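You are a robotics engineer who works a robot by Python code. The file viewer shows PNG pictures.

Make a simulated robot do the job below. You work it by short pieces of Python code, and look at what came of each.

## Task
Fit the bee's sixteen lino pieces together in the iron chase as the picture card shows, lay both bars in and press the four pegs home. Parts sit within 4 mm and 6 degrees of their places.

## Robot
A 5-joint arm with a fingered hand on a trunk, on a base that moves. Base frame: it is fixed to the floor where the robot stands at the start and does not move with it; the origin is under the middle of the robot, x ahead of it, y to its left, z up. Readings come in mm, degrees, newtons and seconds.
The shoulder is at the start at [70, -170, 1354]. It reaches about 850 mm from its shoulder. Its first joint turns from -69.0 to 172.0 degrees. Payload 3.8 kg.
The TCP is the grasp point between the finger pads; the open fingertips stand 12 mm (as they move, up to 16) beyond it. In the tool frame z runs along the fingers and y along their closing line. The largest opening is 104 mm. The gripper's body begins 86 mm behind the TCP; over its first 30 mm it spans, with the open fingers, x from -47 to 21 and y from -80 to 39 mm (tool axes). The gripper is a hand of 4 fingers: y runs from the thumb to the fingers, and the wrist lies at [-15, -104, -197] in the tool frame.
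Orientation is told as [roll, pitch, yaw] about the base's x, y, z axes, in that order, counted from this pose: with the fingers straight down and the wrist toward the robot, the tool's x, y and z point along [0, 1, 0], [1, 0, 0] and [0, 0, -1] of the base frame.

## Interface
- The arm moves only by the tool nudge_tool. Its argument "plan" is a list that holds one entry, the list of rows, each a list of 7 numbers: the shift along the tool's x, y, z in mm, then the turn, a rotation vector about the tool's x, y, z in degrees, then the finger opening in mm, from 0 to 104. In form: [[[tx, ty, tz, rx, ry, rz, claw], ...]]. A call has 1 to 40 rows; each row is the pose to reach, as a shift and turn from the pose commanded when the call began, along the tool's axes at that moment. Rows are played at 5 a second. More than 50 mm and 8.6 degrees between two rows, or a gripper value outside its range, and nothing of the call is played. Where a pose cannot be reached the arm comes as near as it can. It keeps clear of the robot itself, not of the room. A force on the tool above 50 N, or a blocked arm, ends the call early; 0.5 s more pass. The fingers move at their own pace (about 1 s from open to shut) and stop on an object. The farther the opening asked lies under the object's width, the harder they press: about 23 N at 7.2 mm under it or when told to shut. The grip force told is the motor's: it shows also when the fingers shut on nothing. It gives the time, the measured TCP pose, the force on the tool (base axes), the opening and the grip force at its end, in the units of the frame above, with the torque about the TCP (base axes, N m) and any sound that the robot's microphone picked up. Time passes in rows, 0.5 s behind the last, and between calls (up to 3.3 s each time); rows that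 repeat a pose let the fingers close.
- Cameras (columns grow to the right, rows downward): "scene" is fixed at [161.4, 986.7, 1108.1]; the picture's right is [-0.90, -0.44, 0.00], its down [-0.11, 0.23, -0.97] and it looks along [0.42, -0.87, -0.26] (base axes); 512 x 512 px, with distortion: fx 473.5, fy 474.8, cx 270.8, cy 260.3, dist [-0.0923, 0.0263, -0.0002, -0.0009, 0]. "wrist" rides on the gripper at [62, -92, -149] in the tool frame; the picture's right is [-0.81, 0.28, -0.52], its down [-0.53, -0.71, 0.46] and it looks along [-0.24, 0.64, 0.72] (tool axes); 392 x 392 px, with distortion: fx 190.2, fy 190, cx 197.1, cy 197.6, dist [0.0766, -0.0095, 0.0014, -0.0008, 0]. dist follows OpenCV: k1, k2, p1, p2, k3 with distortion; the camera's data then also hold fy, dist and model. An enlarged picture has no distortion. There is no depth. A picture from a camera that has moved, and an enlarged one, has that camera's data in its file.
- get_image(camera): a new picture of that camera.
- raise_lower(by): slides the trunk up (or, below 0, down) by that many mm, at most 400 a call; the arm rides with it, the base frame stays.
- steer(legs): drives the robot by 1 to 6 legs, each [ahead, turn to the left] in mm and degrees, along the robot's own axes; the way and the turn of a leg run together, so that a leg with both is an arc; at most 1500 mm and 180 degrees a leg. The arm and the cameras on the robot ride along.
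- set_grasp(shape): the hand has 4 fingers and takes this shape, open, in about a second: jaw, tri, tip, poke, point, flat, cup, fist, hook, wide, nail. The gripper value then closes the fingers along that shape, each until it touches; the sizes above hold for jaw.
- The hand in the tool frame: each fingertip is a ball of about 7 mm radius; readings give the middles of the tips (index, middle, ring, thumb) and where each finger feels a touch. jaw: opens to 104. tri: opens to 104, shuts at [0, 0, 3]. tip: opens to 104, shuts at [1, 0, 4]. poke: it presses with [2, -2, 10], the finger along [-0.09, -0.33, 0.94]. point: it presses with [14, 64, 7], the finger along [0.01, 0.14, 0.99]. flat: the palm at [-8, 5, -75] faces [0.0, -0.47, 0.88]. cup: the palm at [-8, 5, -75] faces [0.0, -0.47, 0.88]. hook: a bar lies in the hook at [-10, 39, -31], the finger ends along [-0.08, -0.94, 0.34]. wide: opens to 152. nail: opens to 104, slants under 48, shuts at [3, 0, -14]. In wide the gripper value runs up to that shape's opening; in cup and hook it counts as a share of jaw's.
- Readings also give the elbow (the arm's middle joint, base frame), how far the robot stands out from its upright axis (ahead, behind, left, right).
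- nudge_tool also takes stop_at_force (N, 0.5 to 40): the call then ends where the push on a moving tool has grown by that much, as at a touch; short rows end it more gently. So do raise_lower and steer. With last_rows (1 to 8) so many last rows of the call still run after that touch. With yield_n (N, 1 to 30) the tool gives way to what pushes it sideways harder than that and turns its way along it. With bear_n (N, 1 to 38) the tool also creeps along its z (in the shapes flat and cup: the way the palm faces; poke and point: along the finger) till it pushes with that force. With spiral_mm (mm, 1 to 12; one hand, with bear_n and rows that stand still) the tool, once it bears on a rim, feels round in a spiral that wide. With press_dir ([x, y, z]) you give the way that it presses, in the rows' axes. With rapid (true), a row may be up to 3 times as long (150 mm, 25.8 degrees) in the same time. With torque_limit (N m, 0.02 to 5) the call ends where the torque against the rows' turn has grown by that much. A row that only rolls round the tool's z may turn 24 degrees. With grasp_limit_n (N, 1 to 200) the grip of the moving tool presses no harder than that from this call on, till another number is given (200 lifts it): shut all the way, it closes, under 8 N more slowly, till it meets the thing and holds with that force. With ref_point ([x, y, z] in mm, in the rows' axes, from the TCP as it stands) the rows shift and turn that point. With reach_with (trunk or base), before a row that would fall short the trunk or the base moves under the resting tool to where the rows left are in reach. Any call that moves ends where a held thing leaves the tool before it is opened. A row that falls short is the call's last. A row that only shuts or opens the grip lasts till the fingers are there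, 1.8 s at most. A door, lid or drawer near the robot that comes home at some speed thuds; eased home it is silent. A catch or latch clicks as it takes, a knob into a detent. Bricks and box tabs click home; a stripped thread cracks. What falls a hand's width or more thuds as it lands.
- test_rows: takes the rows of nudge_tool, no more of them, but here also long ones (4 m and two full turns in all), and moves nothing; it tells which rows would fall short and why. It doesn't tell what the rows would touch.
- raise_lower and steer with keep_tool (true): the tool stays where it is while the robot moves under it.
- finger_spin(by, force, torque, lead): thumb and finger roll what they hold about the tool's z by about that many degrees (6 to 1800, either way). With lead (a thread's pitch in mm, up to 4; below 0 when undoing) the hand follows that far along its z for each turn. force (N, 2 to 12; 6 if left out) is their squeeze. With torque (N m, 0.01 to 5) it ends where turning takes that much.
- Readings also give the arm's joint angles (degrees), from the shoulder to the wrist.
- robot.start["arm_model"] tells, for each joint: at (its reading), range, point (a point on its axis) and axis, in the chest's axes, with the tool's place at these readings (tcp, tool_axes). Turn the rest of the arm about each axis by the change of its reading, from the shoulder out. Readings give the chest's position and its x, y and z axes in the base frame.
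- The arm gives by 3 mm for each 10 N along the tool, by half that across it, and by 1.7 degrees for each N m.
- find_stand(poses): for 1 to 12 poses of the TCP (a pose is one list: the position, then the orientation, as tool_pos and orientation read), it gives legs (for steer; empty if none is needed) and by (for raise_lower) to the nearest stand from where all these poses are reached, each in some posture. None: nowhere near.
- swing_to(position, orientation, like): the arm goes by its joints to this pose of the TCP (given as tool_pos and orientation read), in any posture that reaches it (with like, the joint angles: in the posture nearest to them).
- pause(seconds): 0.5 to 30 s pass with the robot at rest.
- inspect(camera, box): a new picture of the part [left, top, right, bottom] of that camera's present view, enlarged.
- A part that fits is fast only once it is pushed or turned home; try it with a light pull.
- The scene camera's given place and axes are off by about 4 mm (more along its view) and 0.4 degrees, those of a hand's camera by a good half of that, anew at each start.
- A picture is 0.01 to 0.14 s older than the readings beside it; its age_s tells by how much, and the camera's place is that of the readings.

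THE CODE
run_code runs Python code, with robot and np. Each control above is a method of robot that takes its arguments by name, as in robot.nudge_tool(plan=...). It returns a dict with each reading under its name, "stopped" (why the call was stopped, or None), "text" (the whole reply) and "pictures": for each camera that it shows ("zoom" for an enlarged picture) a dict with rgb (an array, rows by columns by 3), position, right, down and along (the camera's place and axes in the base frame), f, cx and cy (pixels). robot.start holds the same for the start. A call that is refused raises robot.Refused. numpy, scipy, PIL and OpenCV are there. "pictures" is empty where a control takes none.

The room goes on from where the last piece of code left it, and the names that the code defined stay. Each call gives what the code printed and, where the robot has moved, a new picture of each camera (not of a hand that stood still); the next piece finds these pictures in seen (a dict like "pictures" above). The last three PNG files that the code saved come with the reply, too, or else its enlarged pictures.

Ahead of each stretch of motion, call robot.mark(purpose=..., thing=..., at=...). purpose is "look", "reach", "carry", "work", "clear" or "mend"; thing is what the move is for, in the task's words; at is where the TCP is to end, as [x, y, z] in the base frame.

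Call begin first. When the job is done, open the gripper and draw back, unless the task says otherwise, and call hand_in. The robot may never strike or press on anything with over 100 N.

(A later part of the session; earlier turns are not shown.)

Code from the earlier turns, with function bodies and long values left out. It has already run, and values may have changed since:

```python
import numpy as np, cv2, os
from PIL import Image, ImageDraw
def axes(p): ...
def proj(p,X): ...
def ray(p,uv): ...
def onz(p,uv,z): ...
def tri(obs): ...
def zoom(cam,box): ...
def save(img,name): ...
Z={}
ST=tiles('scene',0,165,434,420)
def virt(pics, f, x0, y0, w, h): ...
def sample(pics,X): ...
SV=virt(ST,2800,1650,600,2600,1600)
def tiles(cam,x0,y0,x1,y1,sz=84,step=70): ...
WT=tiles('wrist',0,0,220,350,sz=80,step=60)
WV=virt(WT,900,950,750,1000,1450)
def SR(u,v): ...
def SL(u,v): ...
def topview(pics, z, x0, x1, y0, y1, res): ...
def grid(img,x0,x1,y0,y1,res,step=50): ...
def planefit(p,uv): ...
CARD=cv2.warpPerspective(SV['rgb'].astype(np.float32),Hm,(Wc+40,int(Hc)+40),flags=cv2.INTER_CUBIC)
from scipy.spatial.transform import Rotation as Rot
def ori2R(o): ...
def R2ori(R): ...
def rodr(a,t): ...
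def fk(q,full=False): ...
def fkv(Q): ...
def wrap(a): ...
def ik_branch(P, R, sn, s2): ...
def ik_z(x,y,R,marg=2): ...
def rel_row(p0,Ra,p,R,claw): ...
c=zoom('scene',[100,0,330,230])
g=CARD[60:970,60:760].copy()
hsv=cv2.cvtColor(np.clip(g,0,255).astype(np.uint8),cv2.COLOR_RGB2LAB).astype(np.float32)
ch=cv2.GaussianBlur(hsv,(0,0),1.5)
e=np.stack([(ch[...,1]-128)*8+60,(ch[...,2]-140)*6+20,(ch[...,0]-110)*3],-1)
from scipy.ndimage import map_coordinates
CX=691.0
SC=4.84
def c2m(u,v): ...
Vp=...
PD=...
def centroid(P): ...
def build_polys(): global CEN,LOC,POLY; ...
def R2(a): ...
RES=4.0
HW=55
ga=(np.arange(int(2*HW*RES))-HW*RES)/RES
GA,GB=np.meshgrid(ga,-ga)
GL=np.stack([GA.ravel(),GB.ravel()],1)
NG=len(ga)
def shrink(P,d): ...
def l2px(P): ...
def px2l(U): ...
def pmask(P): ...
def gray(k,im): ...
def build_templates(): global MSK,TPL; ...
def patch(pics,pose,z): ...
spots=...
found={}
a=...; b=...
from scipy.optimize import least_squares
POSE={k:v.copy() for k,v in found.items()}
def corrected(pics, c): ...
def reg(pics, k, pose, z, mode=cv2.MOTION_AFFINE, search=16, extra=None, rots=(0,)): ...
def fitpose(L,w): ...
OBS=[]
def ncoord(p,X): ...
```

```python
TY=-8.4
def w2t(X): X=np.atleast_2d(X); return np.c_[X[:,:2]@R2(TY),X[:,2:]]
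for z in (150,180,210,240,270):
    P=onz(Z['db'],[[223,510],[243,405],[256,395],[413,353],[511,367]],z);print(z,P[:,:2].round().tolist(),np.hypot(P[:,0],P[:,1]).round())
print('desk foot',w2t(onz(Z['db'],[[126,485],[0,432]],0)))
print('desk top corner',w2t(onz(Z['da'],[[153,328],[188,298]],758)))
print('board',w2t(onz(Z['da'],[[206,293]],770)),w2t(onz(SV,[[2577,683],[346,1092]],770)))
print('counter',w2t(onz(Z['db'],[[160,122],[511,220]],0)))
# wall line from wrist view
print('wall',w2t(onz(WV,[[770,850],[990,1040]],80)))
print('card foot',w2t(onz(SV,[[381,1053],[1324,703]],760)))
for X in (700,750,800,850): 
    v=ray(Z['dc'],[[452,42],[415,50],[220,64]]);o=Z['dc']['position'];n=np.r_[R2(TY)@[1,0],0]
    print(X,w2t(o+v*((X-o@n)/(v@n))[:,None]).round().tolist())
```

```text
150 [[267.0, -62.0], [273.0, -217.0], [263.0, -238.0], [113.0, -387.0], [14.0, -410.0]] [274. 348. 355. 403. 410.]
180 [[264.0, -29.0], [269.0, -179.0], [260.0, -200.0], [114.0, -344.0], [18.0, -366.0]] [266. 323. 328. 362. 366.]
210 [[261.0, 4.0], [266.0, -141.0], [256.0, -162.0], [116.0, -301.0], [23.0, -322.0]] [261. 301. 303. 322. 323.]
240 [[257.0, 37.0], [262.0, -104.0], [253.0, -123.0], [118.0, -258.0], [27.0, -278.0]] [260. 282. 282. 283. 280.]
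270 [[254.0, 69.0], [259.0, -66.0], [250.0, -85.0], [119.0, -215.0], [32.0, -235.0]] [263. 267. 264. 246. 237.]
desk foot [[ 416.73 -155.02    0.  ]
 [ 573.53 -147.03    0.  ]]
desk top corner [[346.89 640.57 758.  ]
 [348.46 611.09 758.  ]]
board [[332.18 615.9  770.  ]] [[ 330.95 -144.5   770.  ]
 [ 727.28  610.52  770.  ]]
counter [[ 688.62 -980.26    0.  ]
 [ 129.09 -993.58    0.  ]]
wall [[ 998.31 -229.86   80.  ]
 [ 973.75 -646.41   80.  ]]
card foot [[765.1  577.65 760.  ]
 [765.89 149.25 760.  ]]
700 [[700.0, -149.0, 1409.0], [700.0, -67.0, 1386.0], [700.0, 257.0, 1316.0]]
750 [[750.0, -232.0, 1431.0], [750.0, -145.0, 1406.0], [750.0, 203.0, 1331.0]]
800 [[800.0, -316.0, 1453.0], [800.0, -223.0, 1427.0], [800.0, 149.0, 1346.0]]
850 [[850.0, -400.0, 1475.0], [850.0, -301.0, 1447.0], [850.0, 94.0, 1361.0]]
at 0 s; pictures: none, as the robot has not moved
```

```python
LOG=[];LAST=dict(robot.start)
def rec(name,r,show=True):
    global LAST
    LAST=r;LOG.append((name,{k:v for k,v in r.items() if k!='pictures'}))
    if show: print(name,'t',r.get('t'),'stop',r.get('stopped'),'pos',r.get('tool_pos'),'ori',r.get('orientation'),'F',r.get('wrist_force'),'w',r.get('gripper_width'),'ff',r.get('finger_force'))
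    return r
robot.mark(purpose='reach',thing='red top-left lino piece',at=[737,343,786])
r=rec('shape',robot.set_grasp(shape='tip'));print(r['text'])
a=zoom('scene',[355,95,445,185])
HS={'tip_side':a}
r=rec('steer',robot.steer(legs=[[0,42]]));print(r['text'])
save(a['rgb'],'hand.png')
```

```text
shape t 0.9 stop None pos [407.5, -257.2, 1029.0] ori [0.0, 0.1, 0.0] F [1.0, -0.1, 0.2] w 102.7 ff 0.0
t: 0.9
tool_pos: [407.5, -257.2, 1029.0]
orientation: [0.0, 0.1, 0.0]
wrist_force: [1.0, -0.1, 0.2]
torque: [-0.01, 0.0, 0.0]
gripper_width: 102.7
finger_force: 0.0
shape: tip
fingertips: [[0.7, 58.1, 2.9], [-9.1, -3.0, -43.4], [-25.0, -7.0, -49.7], [-0.9, -59.2, 2.0]]
joint angles: [-53.0, 136.5, 0.0, 137.6, 0.0, -47.6, 136.5]
elbow: [284.8, -403.1, 1479.2]
trunk travel left (down, up): [-806.0, 134.0]
robot x, y, heading: [2.3, 1.3, -0.1]
stands out: [474.0, 272.0, 309.0, 482.0]
chest position: [0.1, -0.5, 1352.4]
chest axes: [[1.0, 0.0, 0.0], [0.0, 1.0, 0.0002], [0.0, -0.0002, 1.0]]
steer t 3.5 stop None pos [473.4, 91.6, 1029.1] ori [0.0, 0.0, 43.6] F [-0.1, 0.6, 0.2] w 104.0 ff 0.1
t: 3.5
tool_pos: [473.4, 91.6, 1029.1]
orientation: [0.0, 0.0, 43.6]
wrist_force: [-0.1, 0.6, 0.2]
torque: [0.01, -0.01, -0.02]
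gripper_width: 104.0
finger_force: 0.1
shape: tip
fingertips: [[1.0, 58.3, 2.9], [-8.8, -2.6, -47.2], [-24.5, -6.7, -54.8], [-0.1, -60.1, 1.7]]
joint angles: [-53.0, 136.3, 0.0, 137.6, 0.0, -47.6, 136.3]
elbow: [482.1, -97.8, 1480.6]
trunk travel left (down, up): [-806.0, 134.0]
robot x, y, heading: [2.3, -1.8, 43.6]
stands out: [474.0, 272.0, 309.0, 483.0]
chest position: [-0.0, -2.2, 1354.0]
chest axes: [[0.7246, 0.6892, 0.0003], [-0.6892, 0.7246, 0.0007], [0.0003, -0.0007, 1.0]]
at 3 s; pictures: scene, wrist, hand.png
```

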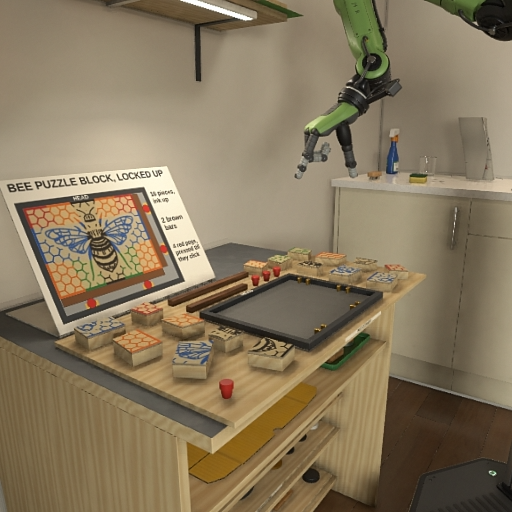

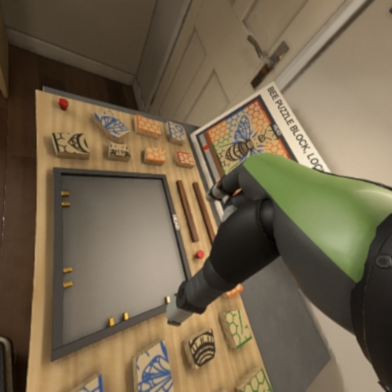

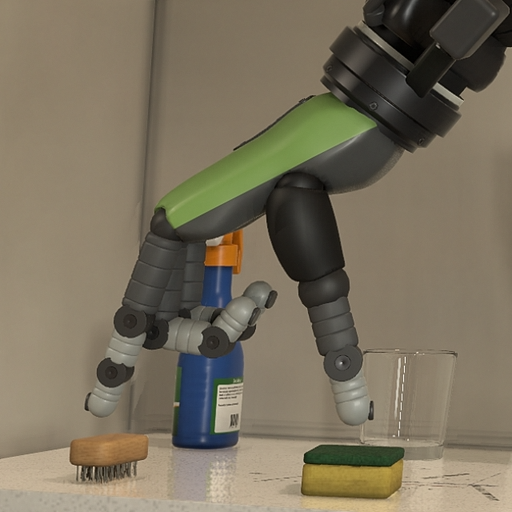

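```python
VT={'S':ST,'W0':WT}
VT['W1']=tiles('wrist',25,80,275,392,sz=70,step=56)
VR={'W0':dict(robot.start),'W1':LAST}
HS['S1']=zoom('scene',[285,105,375,195])
V1=virt(VT['W1'],1000,900,620,1300,1620)
save(V1['rgb'],'v1.png')
r=rec('steer',robot.steer(legs=[[0,37.0]]));print(r['text'])
```

```text
steer t 5.7 stop None pos [331.2, 349.4, 1027.2] ori [0.0, 0.1, 79.0] F [0.1, -0.9, -1.0] w 104.0 ff 0.1
t: 5.7
tool_pos: [331.2, 349.4, 1027.2]
orientation: [0.0, 0.1, 79.0]
wrist_force: [0.1, -0.9, -1.0]
torque: [0.04, 0.0, 0.0]
gripper_width: 104.0
finger_force: 0.1
shape: tip
fingertips: [[1.0, 58.3, 2.9], [-8.8, -2.6, -47.2], [-24.5, -6.7, -54.8], [-0.1, -60.1, 1.7]]
joint angles: [-53.1, 136.5, 0.0, 137.6, 0.0, -47.7, 136.5]
elbow: [450.9, 203.6, 1476.9]
trunk travel left (down, up): [-806.0, 134.0]
robot x, y, heading: [1.5, 0.1, 79.0]
stands out: [474.0, 272.0, 309.0, 483.0]
chest position: [0.5, -1.8, 1354.0]
chest axes: [[0.1904, 0.9817, 0.0003], [-0.9817, 0.1904, 0.0006], [0.0006, -0.0004, 1.0]]
at 6 s; pictures: scene, wrist, v1.png
```

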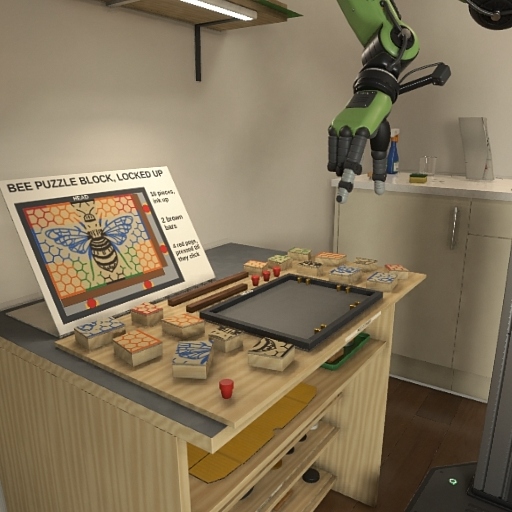

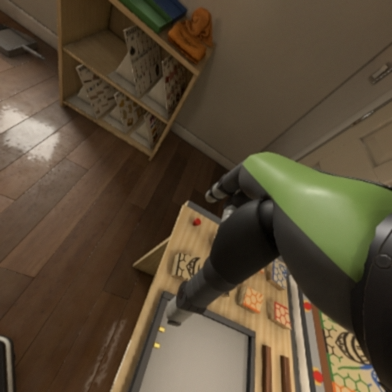

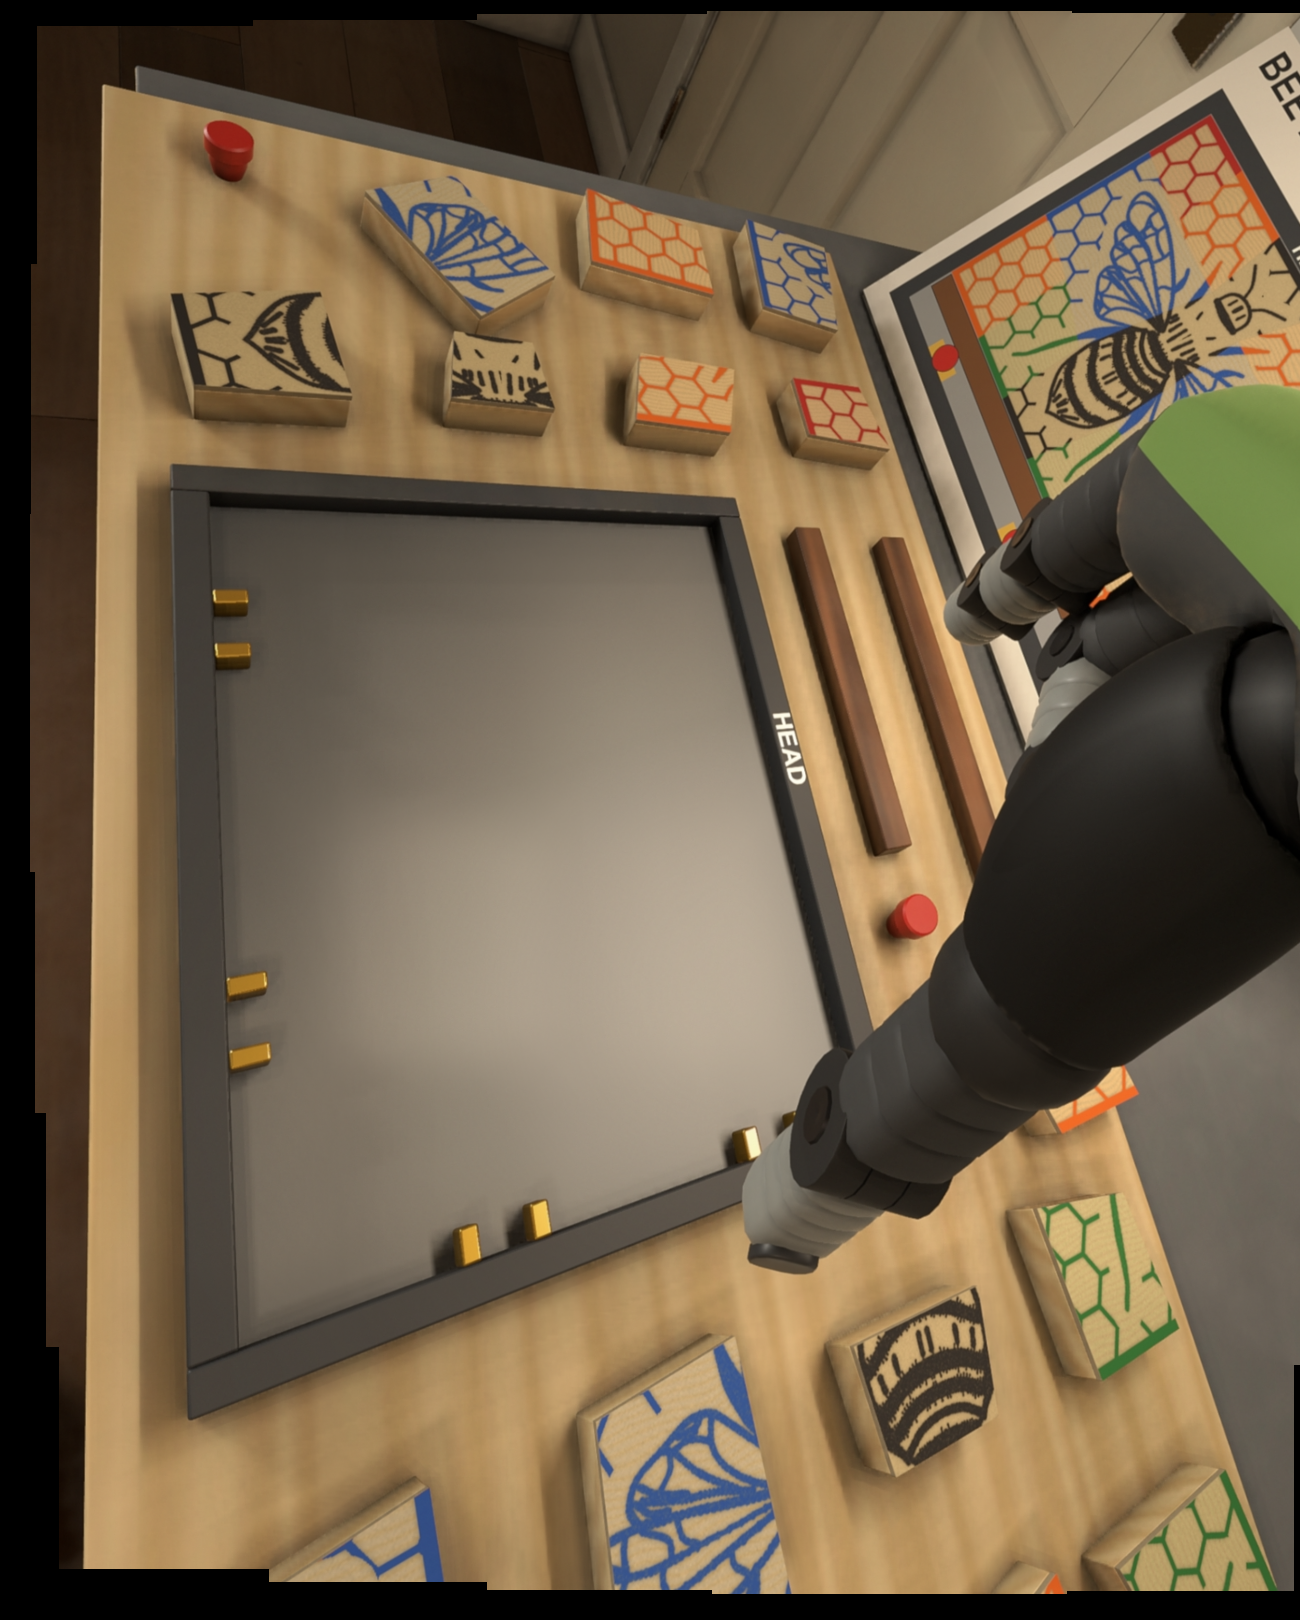

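```python
VT['W2']=tiles('wrist',110,195,330,392,sz=70,step=56);VR['W2']=LAST
HS['S2']=zoom('scene',[315,115,405,205])
for v in ('W1','W2'):
    for k in POLY:
        p0=POSE[k]+[-12,8,0]
        try:
            cc,w,fr=reg(VT[v],k,p0,791,search=16)
            p_,s=fitpose(LOC[k]*0.7,w)
            cc,w,fr=reg(VT[v],k,p_,791,search=0)
            p_,s=fitpose(LOC[k]*0.7,w)
        except Exception as e: continue
        if cc>0.8: print(v,k,round(cc,3),round(fr,2),p_-POSE[k],round(s,3))
        if cc>0.96 and fr>0.6: OBS.append((v,k,ncoord(VT[v][0],w)))
VIEW={v:VT[v][0] for v in VT}
names=list(POLY)
def ba(OBS,verbose=True):
    vs=sorted({o[0] for o in OBS if o[0]!='S'})
    def unpack(x):
        return dict(cs=x[0:6],cw=x[6:12],z=x[12],sc=x[13:15],P={k:x[15+3*i:18+3*i] for i,k in enumerate(names)},dv={v:x[63+6*i:69+6*i] for i,v in enumerate(vs)})
    def res(x):
        u=unpack(x);r=[u['cs'][:2]/4,u['cs'][2:3]/7,u['cs'][3:]/0.4,u['cw'][:3]/2.5,u['cw'][3:]/0.25]
        cams={'S':corrected([VIEW['S']],u['cs'])[0]}
        for v in vs:
            cams[v]=corrected([VIEW[v]],u['cw']+u['dv'][v])[0];r+= [u['dv'][v][:3]/0.8,u['dv'][v][3:]/0.08]
        for v,k,nc in OBS:
            p=u['P'][k];w=np.c_[(LOC[k]*0.7*u['sc'])@R2(p[2]).T+p[:2],np.full(len(nc),u['z'])]
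            r.append((ncoord(cams[v],w)-nc).ravel()*(2800/0.5 if v=='S' else 1000/0.5))
        return np.concatenate(r)
    x0=np.r_[np.zeros(12),791,1,1,np.concatenate([POSE[k] for k in names]),np.zeros(6*len(vs))]
    s=least_squares(res,x0,loss='soft_l1',f_scale=2)
    u=unpack(s.x);J=s.jac;sd=np.sqrt(np.diag(np.linalg.inv(J.T@J)))
    if verbose:
        print('rms',np.sqrt((s.fun**2).mean()),'cs',u['cs'],'cw',u['cw'],'z',u['z'],'sc',u['sc'].round(4).tolist());print(u['dv']);print('sd',sd[:18])
    return u
U=ba(OBS)
rows=[]
for k in names:
    pics=corrected(VT['W1'],U['cw']+U['dv']['W1']) if U['P'][k][1]>0 or k in('abd','grL') else corrected(VT['W0'],U['cw']+U['dv']['W0'])
    if k=='boR': pics=corrected(ST,U['cs'])
    im=np.clip(patch(pics,U['P'][k],U['z']),0,255).astype(np.uint8).copy()
    cv2.polylines(im,[np.round(l2px(LOC[k]*U['sc'])*16).astype(np.int32)],True,(0,255,255),1,cv2.LINE_AA,4)
    rows.append(im[20:-20,20:-20])
save(np.concatenate([np.concatenate(rows[i*4:i*4+4],1) for i in range(4)],0),'pcs.png')
```

```text
W1 redL 0.99 1.0 [-12.86   8.86   0.63] 1.007
W1 orTR 0.992 1.0 [-11.3    7.67   0.4 ] 1.004
W1 boL 0.979 1.0 [-13.25   8.21   0.31] 1.009
W1 biL 0.994 1.0 [-10.16   6.34   0.15] 1.005
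W1 thor 0.997 1.0 [-9.94  6.62  0.39] 1.003
W1 abd 0.984 1.0 [-10.34   7.86   0.47] 1.006
W1 biR 0.998 0.72 [-9.5   6.38  0.34] 1.005
W1 boR 0.999 0.09 [-8.79  5.18  0.17] 0.998
W1 grL 0.986 1.0 [-11.14   9.1    0.22] 1.008
W1 tail 0.998 1.0 [-8.84  5.6   0.28] 1.006
W1 grR 0.999 0.55 [-11.     8.91   0.53] 1.008
W1 orBR 0.993 1.0 [-11.73   7.26   0.29] 1.004
W2 redL 0.995 1.0 [-5.92  8.67  0.54] 1.008
W2 orTR 0.993 1.0 [-4.43  7.65  0.33] 1.004
W2 boL 0.944 1.0 [-6.19  8.05  0.01] 1.008
W2 tail 0.902 1.0 [-2.07  5.81  0.01] 1.01
rms 0.25465680275846525 cs [ 0.19 -0.11 -0.7  -0.07  0.4  -0.24] cw [-2.52 -4.24  0.52 -0.11 -0.06  0.2 ] z 795.1981295901783 sc [0.9925, 0.9954]
{'W0': array([-0.41, -0.15,  0.34, -0.03, -0.05,  0.02]), 'W1': array([ 0.68,  0.2 , -0.03,  0.01,  0.03,  0.01]), 'W2': array([-0.48, -0.39, -0.25,  0.01,  0.01, -0.01])}
sd [3.1  2.45 4.65 0.02 0.17 0.05 1.94 2.   1.88 0.11 0.1  0.13 2.67 0.   0.   3.22 3.08 0.25]
at 6 s; pictures: pcs.png
```

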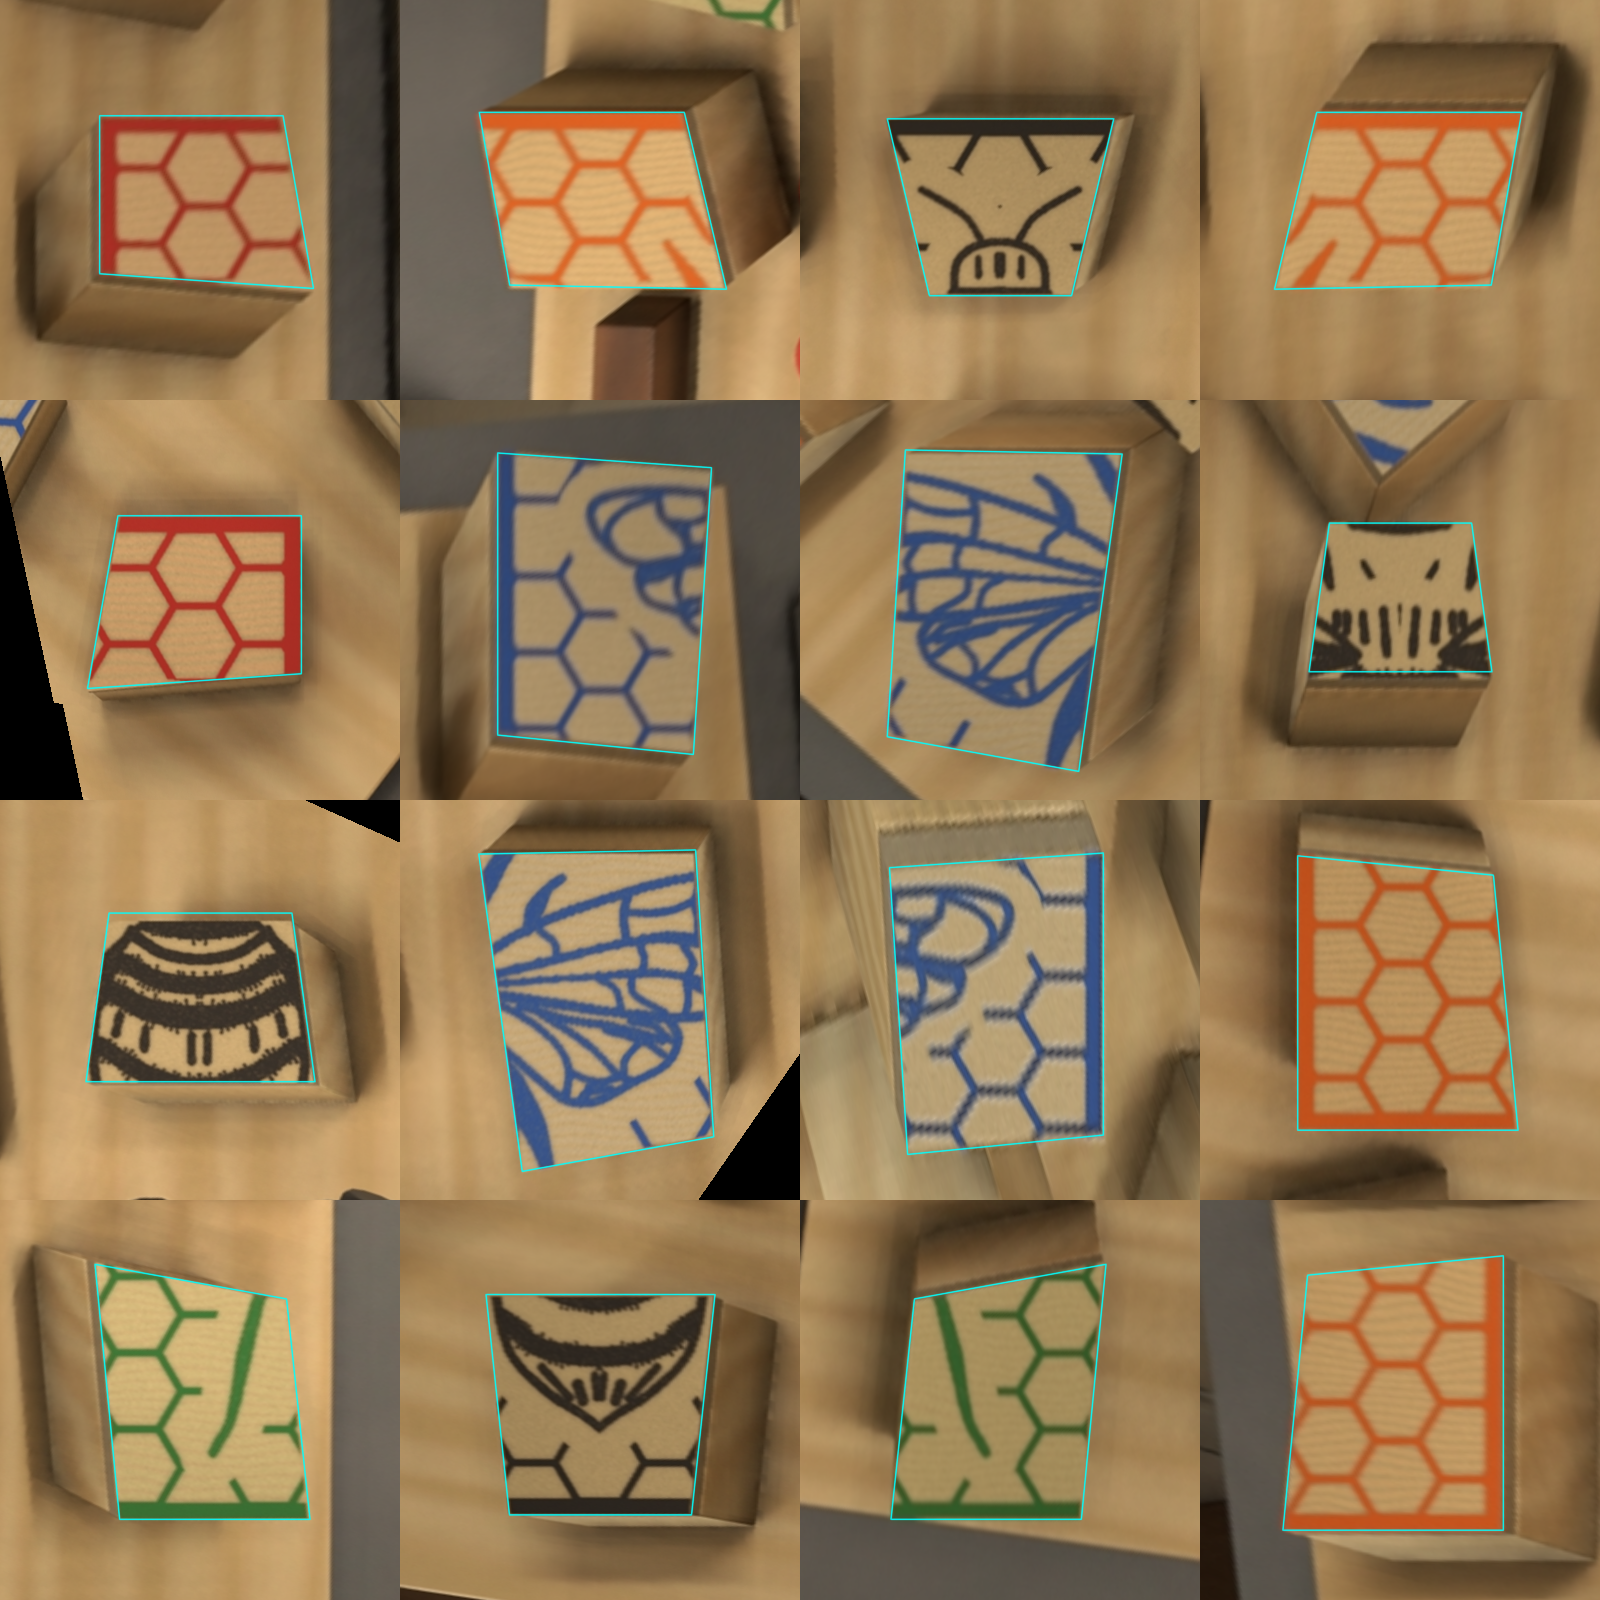

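```python
Vp['M2']=(577.8,485);Vp['M2r']=(2*CX-577.8,485)
oldC={k:CEN[k].copy() for k in CEN}
def tool(r): return np.array(r['tool_pos'],float),ori2R(r['orientation'])
for v in ('W0','W1','W2'):
    p,R=tool(VR[v]);c=VT[v][0];print(v,R.T@(c['position']-p),(axes(c)@R).round(4).tolist())
CV={'S':corrected([SV],U['cs'])[0],'W0':corrected([WV],U['cw']+U['dv']['W0'])[0],'W1':corrected([V1],U['cw']+U['dv']['W1'])[0]}
p,R=tool(VR['W1']);tips=np.array(VR['W1']['fingertips'])@R.T+p
im=np.clip(V1['rgb']*1.4,0,255).astype(np.uint8).copy()
for cam,col in ((V1,(255,0,0)),(corrected([V1],U['cw'])[0],(0,255,255))):
    for i,rr in ((0,7.3),(3,8.6)):
        uv=proj(cam,tips[i])[0];d=np.linalg.norm(tips[i]-cam['position']);print(uv,d)
        cv2.circle(im,(int(uv[0]),int(uv[1])),int(rr/d*1000),col,1)
save(np.concatenate([cv2.resize(im[520:720,880:1080],None,fx=3,fy=3),cv2.resize(im[1110:1310,700:900],None,fx=3,fy=3)],1),'tips.png')
def S_(u,v): return (CV['S'],(u,v))
def T_(name,*o):
    X,e=tri(o);print(name,X,w2t(X)[0],e);return X
T_('chase TL outer top',S_(926+300,205+700),(CV['W1'],(735,498)))
T_('chase TR outer top',S_(352+1400,295+380),(CV['W0'],(321,492)))
T_('chase BR outer top',S_(917+1400,407+380),(CV['W1'],(190,1419)))
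T_('floor TL',S_(1037+300,216+700),(CV['W1'],(704,526)))
T_('board FR',S_(2577,683),(CV['W0'],(250,1389)))
T_('peg1',S_(1560,695),(CV['W0'],(234,330)),(CV['W1'],(918,914)))
T_('peg2',S_(1624,670),(CV['W0'],(313,392)))
T_('peg3',S_(1685,645),(CV['W0'],(390,453)))
T_('peg4',S_(1386,1322),(CV['W1'],(229,136)))
save(SV['rgb'][850:1350,1400:2400],'sv_c.png')
```

```text
W0 [  60.2   -92.56 -149.14] [[-0.8103, 0.2739, -0.518], [-0.5328, -0.7123, 0.4569], [-0.2438, 0.6463, 0.7231]]
W1 [  64.09  -92.24 -148.3 ] [[-0.8108, 0.2751, -0.5167], [-0.5324, -0.7135, 0.4556], [-0.2433, 0.6445, 0.7249]]
W2 [  61.45  -91.87 -149.34] [[-0.8105, 0.2751, -0.5171], [-0.5327, -0.7132, 0.4555], [-0.2435, 0.6447, 0.7246]]
[965.06 597.78] 222.49876065838552
[ 785.48 1168.57] 166.29457466645087
[977.67 614.65] 222.10833624397952
[ 805.76 1197.53] 167.6920596991147
chase TL outer top [634.54 306.2  787.37] [583.   395.61 787.37] [[-0.3, -0.3], [-0.2, 0.1]]
chase TR outer top [587.99   2.8  787.  ] [581.27  88.67 787.  ] [[1.2, 1.1], [0.6, -1.3]]
chase BR outer top [354.63  38.79 787.33] [345.16  90.18 787.33] [[-0.1, -0.0], [-0.1, 0.1]]
floor TL [607.27 290.67 785.64] [558.29 376.26 785.64] [[-10.1, -8.1], [-6.8, 4.6]]
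board FR [ 296.6  -188.82  772.17] [ 321.   -143.47  772.17] [[0.6, 0.0], [0.5, -1.0]]
peg1 [634.97  79.24 793.08] [616.59 171.15 793.08] [[0.5, 1.1], [-1.2, -0.6], [1.4, 0.5]]
peg2 [628.83  37.02 793.21] [616.67 128.49 793.21] [[-0.2, -0.2], [-0.1, 0.3]]
peg3 [622.1   -5.15 793.61] [616.17  85.78 793.61] [[-0.5, -0.5], [-0.2, 0.5]]
peg4 [452.2  512.88 793.39] [372.43 573.44 793.39] [[0.5, 0.3], [0.3, -0.1]]
at 6 s; pictures: tips.png, sv_c.png
```

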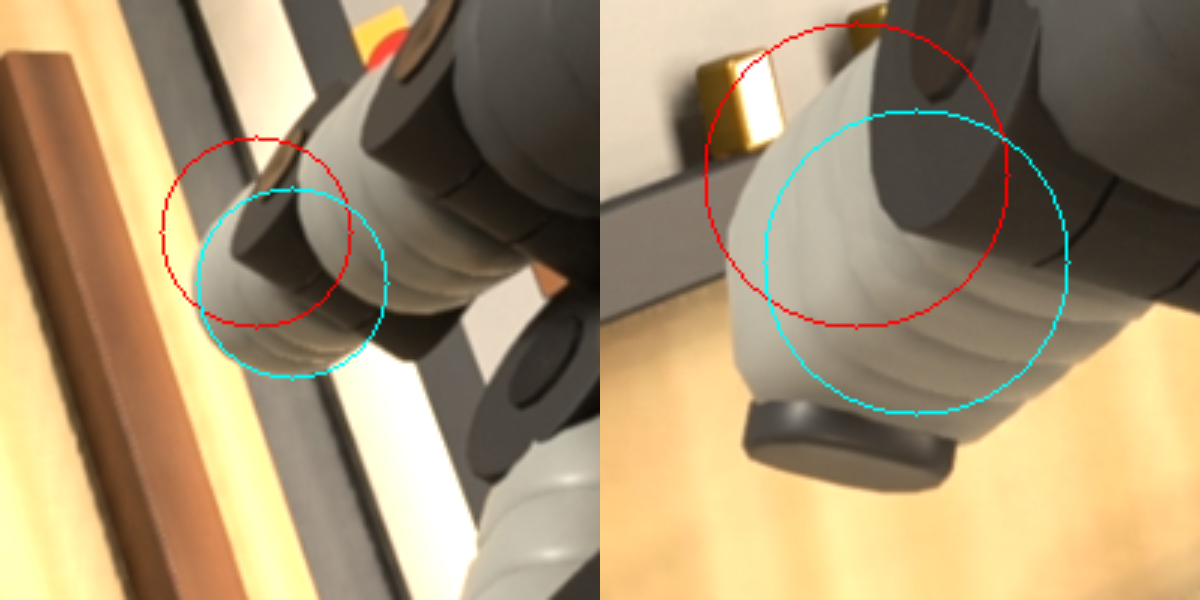

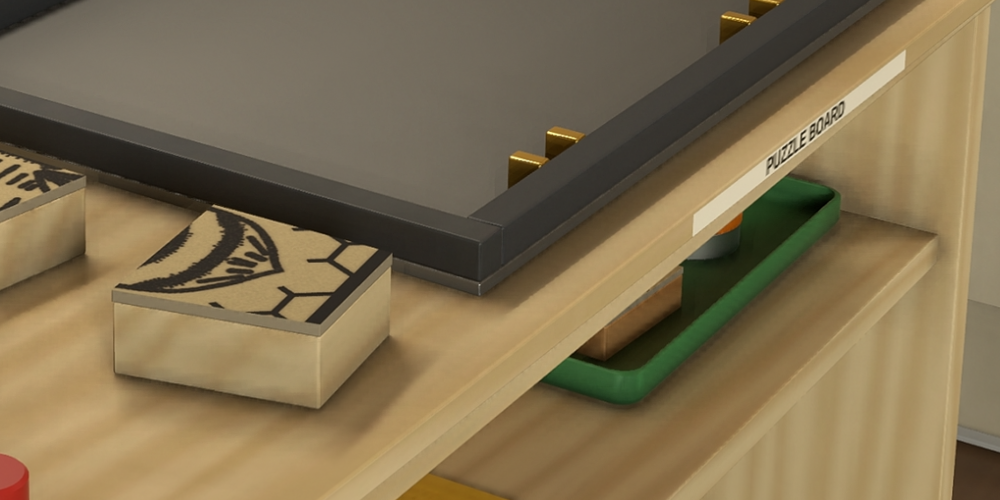

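```python
build_polys();build_templates()
for k in names:
    P_=U['P'][k].copy();P_[:2]+=R2(P_[2])@(CEN[k]-oldC[k]);POSE[k]=P_
# chase frame: a right, b toward HEAD
TLo=np.array([634.54,306.2]);TRo=np.array([587.99,2.8])
e=TRo-TLo;CTH=np.degrees(np.arctan2(e[1],e[0]));print(CTH,np.linalg.norm(e))
CO=TLo+R2(CTH)@[12,-12]
def ch2w(ab): return np.atleast_2d(ab)@R2(CTH).T+CO
def w2ch(xy): return (np.atleast_2d(xy)[:,:2]-CO)@R2(CTH)
def chview(pics,z,a0,a1,b0,b1,res):
    A,B=np.meshgrid(np.arange(a0,a1,1/res),np.arange(b1,b0,-1/res))
    w=ch2w(np.stack([A.ravel(),B.ravel()],1))
    return sample(pics,np.c_[w,np.full(len(w),z)]).reshape(*A.shape,3)
def chgrid(im,a0,a1,b0,b1,res,step=20):
    im=Image.fromarray(np.clip(im,0,255).astype(np.uint8));d=ImageDraw.Draw(im)
    for a in range(int(np.ceil(a0/step)*step),int(a1),step):
        u=(a-a0)*res;d.text((u-8,2),str(a),fill=(0,255,255))
        for b in range(int(np.ceil(b0/step)*step),int(b1),step):
            v=(b1-b)*res;d.line([(u-2,v),(u+2,v)],fill=(0,255,255));d.line([(u,v-2),(u,v+2)],fill=(0,255,255))
    for b in range(int(np.ceil(b0/step)*step),int(b1),step): d.text((2,(b1-b)*res-5),str(b),fill=(0,255,255))
    return np.array(im)
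PS={'S':corrected(ST,U['cs']),**{v:corrected(VT[v],U['cw']+U['dv'][v]) for v in('W0','W1','W2')}}
B_=(-30,320,-240,100,4.5)
save(chgrid(chview(PS['W1'],787.2,*B_)*1.3,*B_),'c1.png')
save(chgrid(chview(PS['S'],787.2,*B_)*1.3,*B_),'c2.png')
# vertical sizes from the scene camera
def vheight(top,bot,ztop):
    X=onz(CV['S'],top,ztop)[0];f=lambda z:proj(CV['S'],[X[0],X[1],z])[0,1]-bot[1]
    from scipy.optimize import brentq
    return brentq(f,700,800)
print('tail',vheight((1721,1172),(1719,1258),795.2),'orBR',vheight((822,1153),(826,1233),795.2))
print('chase plate top',vheight((1879,1090),(1879,1132),787.3),'bottom',vheight((1879,1090),(1879,1146),787.3))
for zt in (786,787,788): print('bar',zt,vheight((1181,880),(1181,913),zt),vheight((1071,841),(1071,875),zt))
print('peg',vheight((1386,1342),(1386,1379),793.4))
```

```text
-98.7227461104404 306.9502606286562
tail 771.9768849540383 orBR 773.4300262052442
chase plate top 775.0577414550544 bottom 770.9536715856525
bar 786 774.684452577626 773.9412417963524
bar 787 775.7195520416308 774.9786466106061
bar 788 776.7546515056357 776.0160514248598
peg 784.3900473278845
at 6 s; pictures: c1.png, c2.png
```

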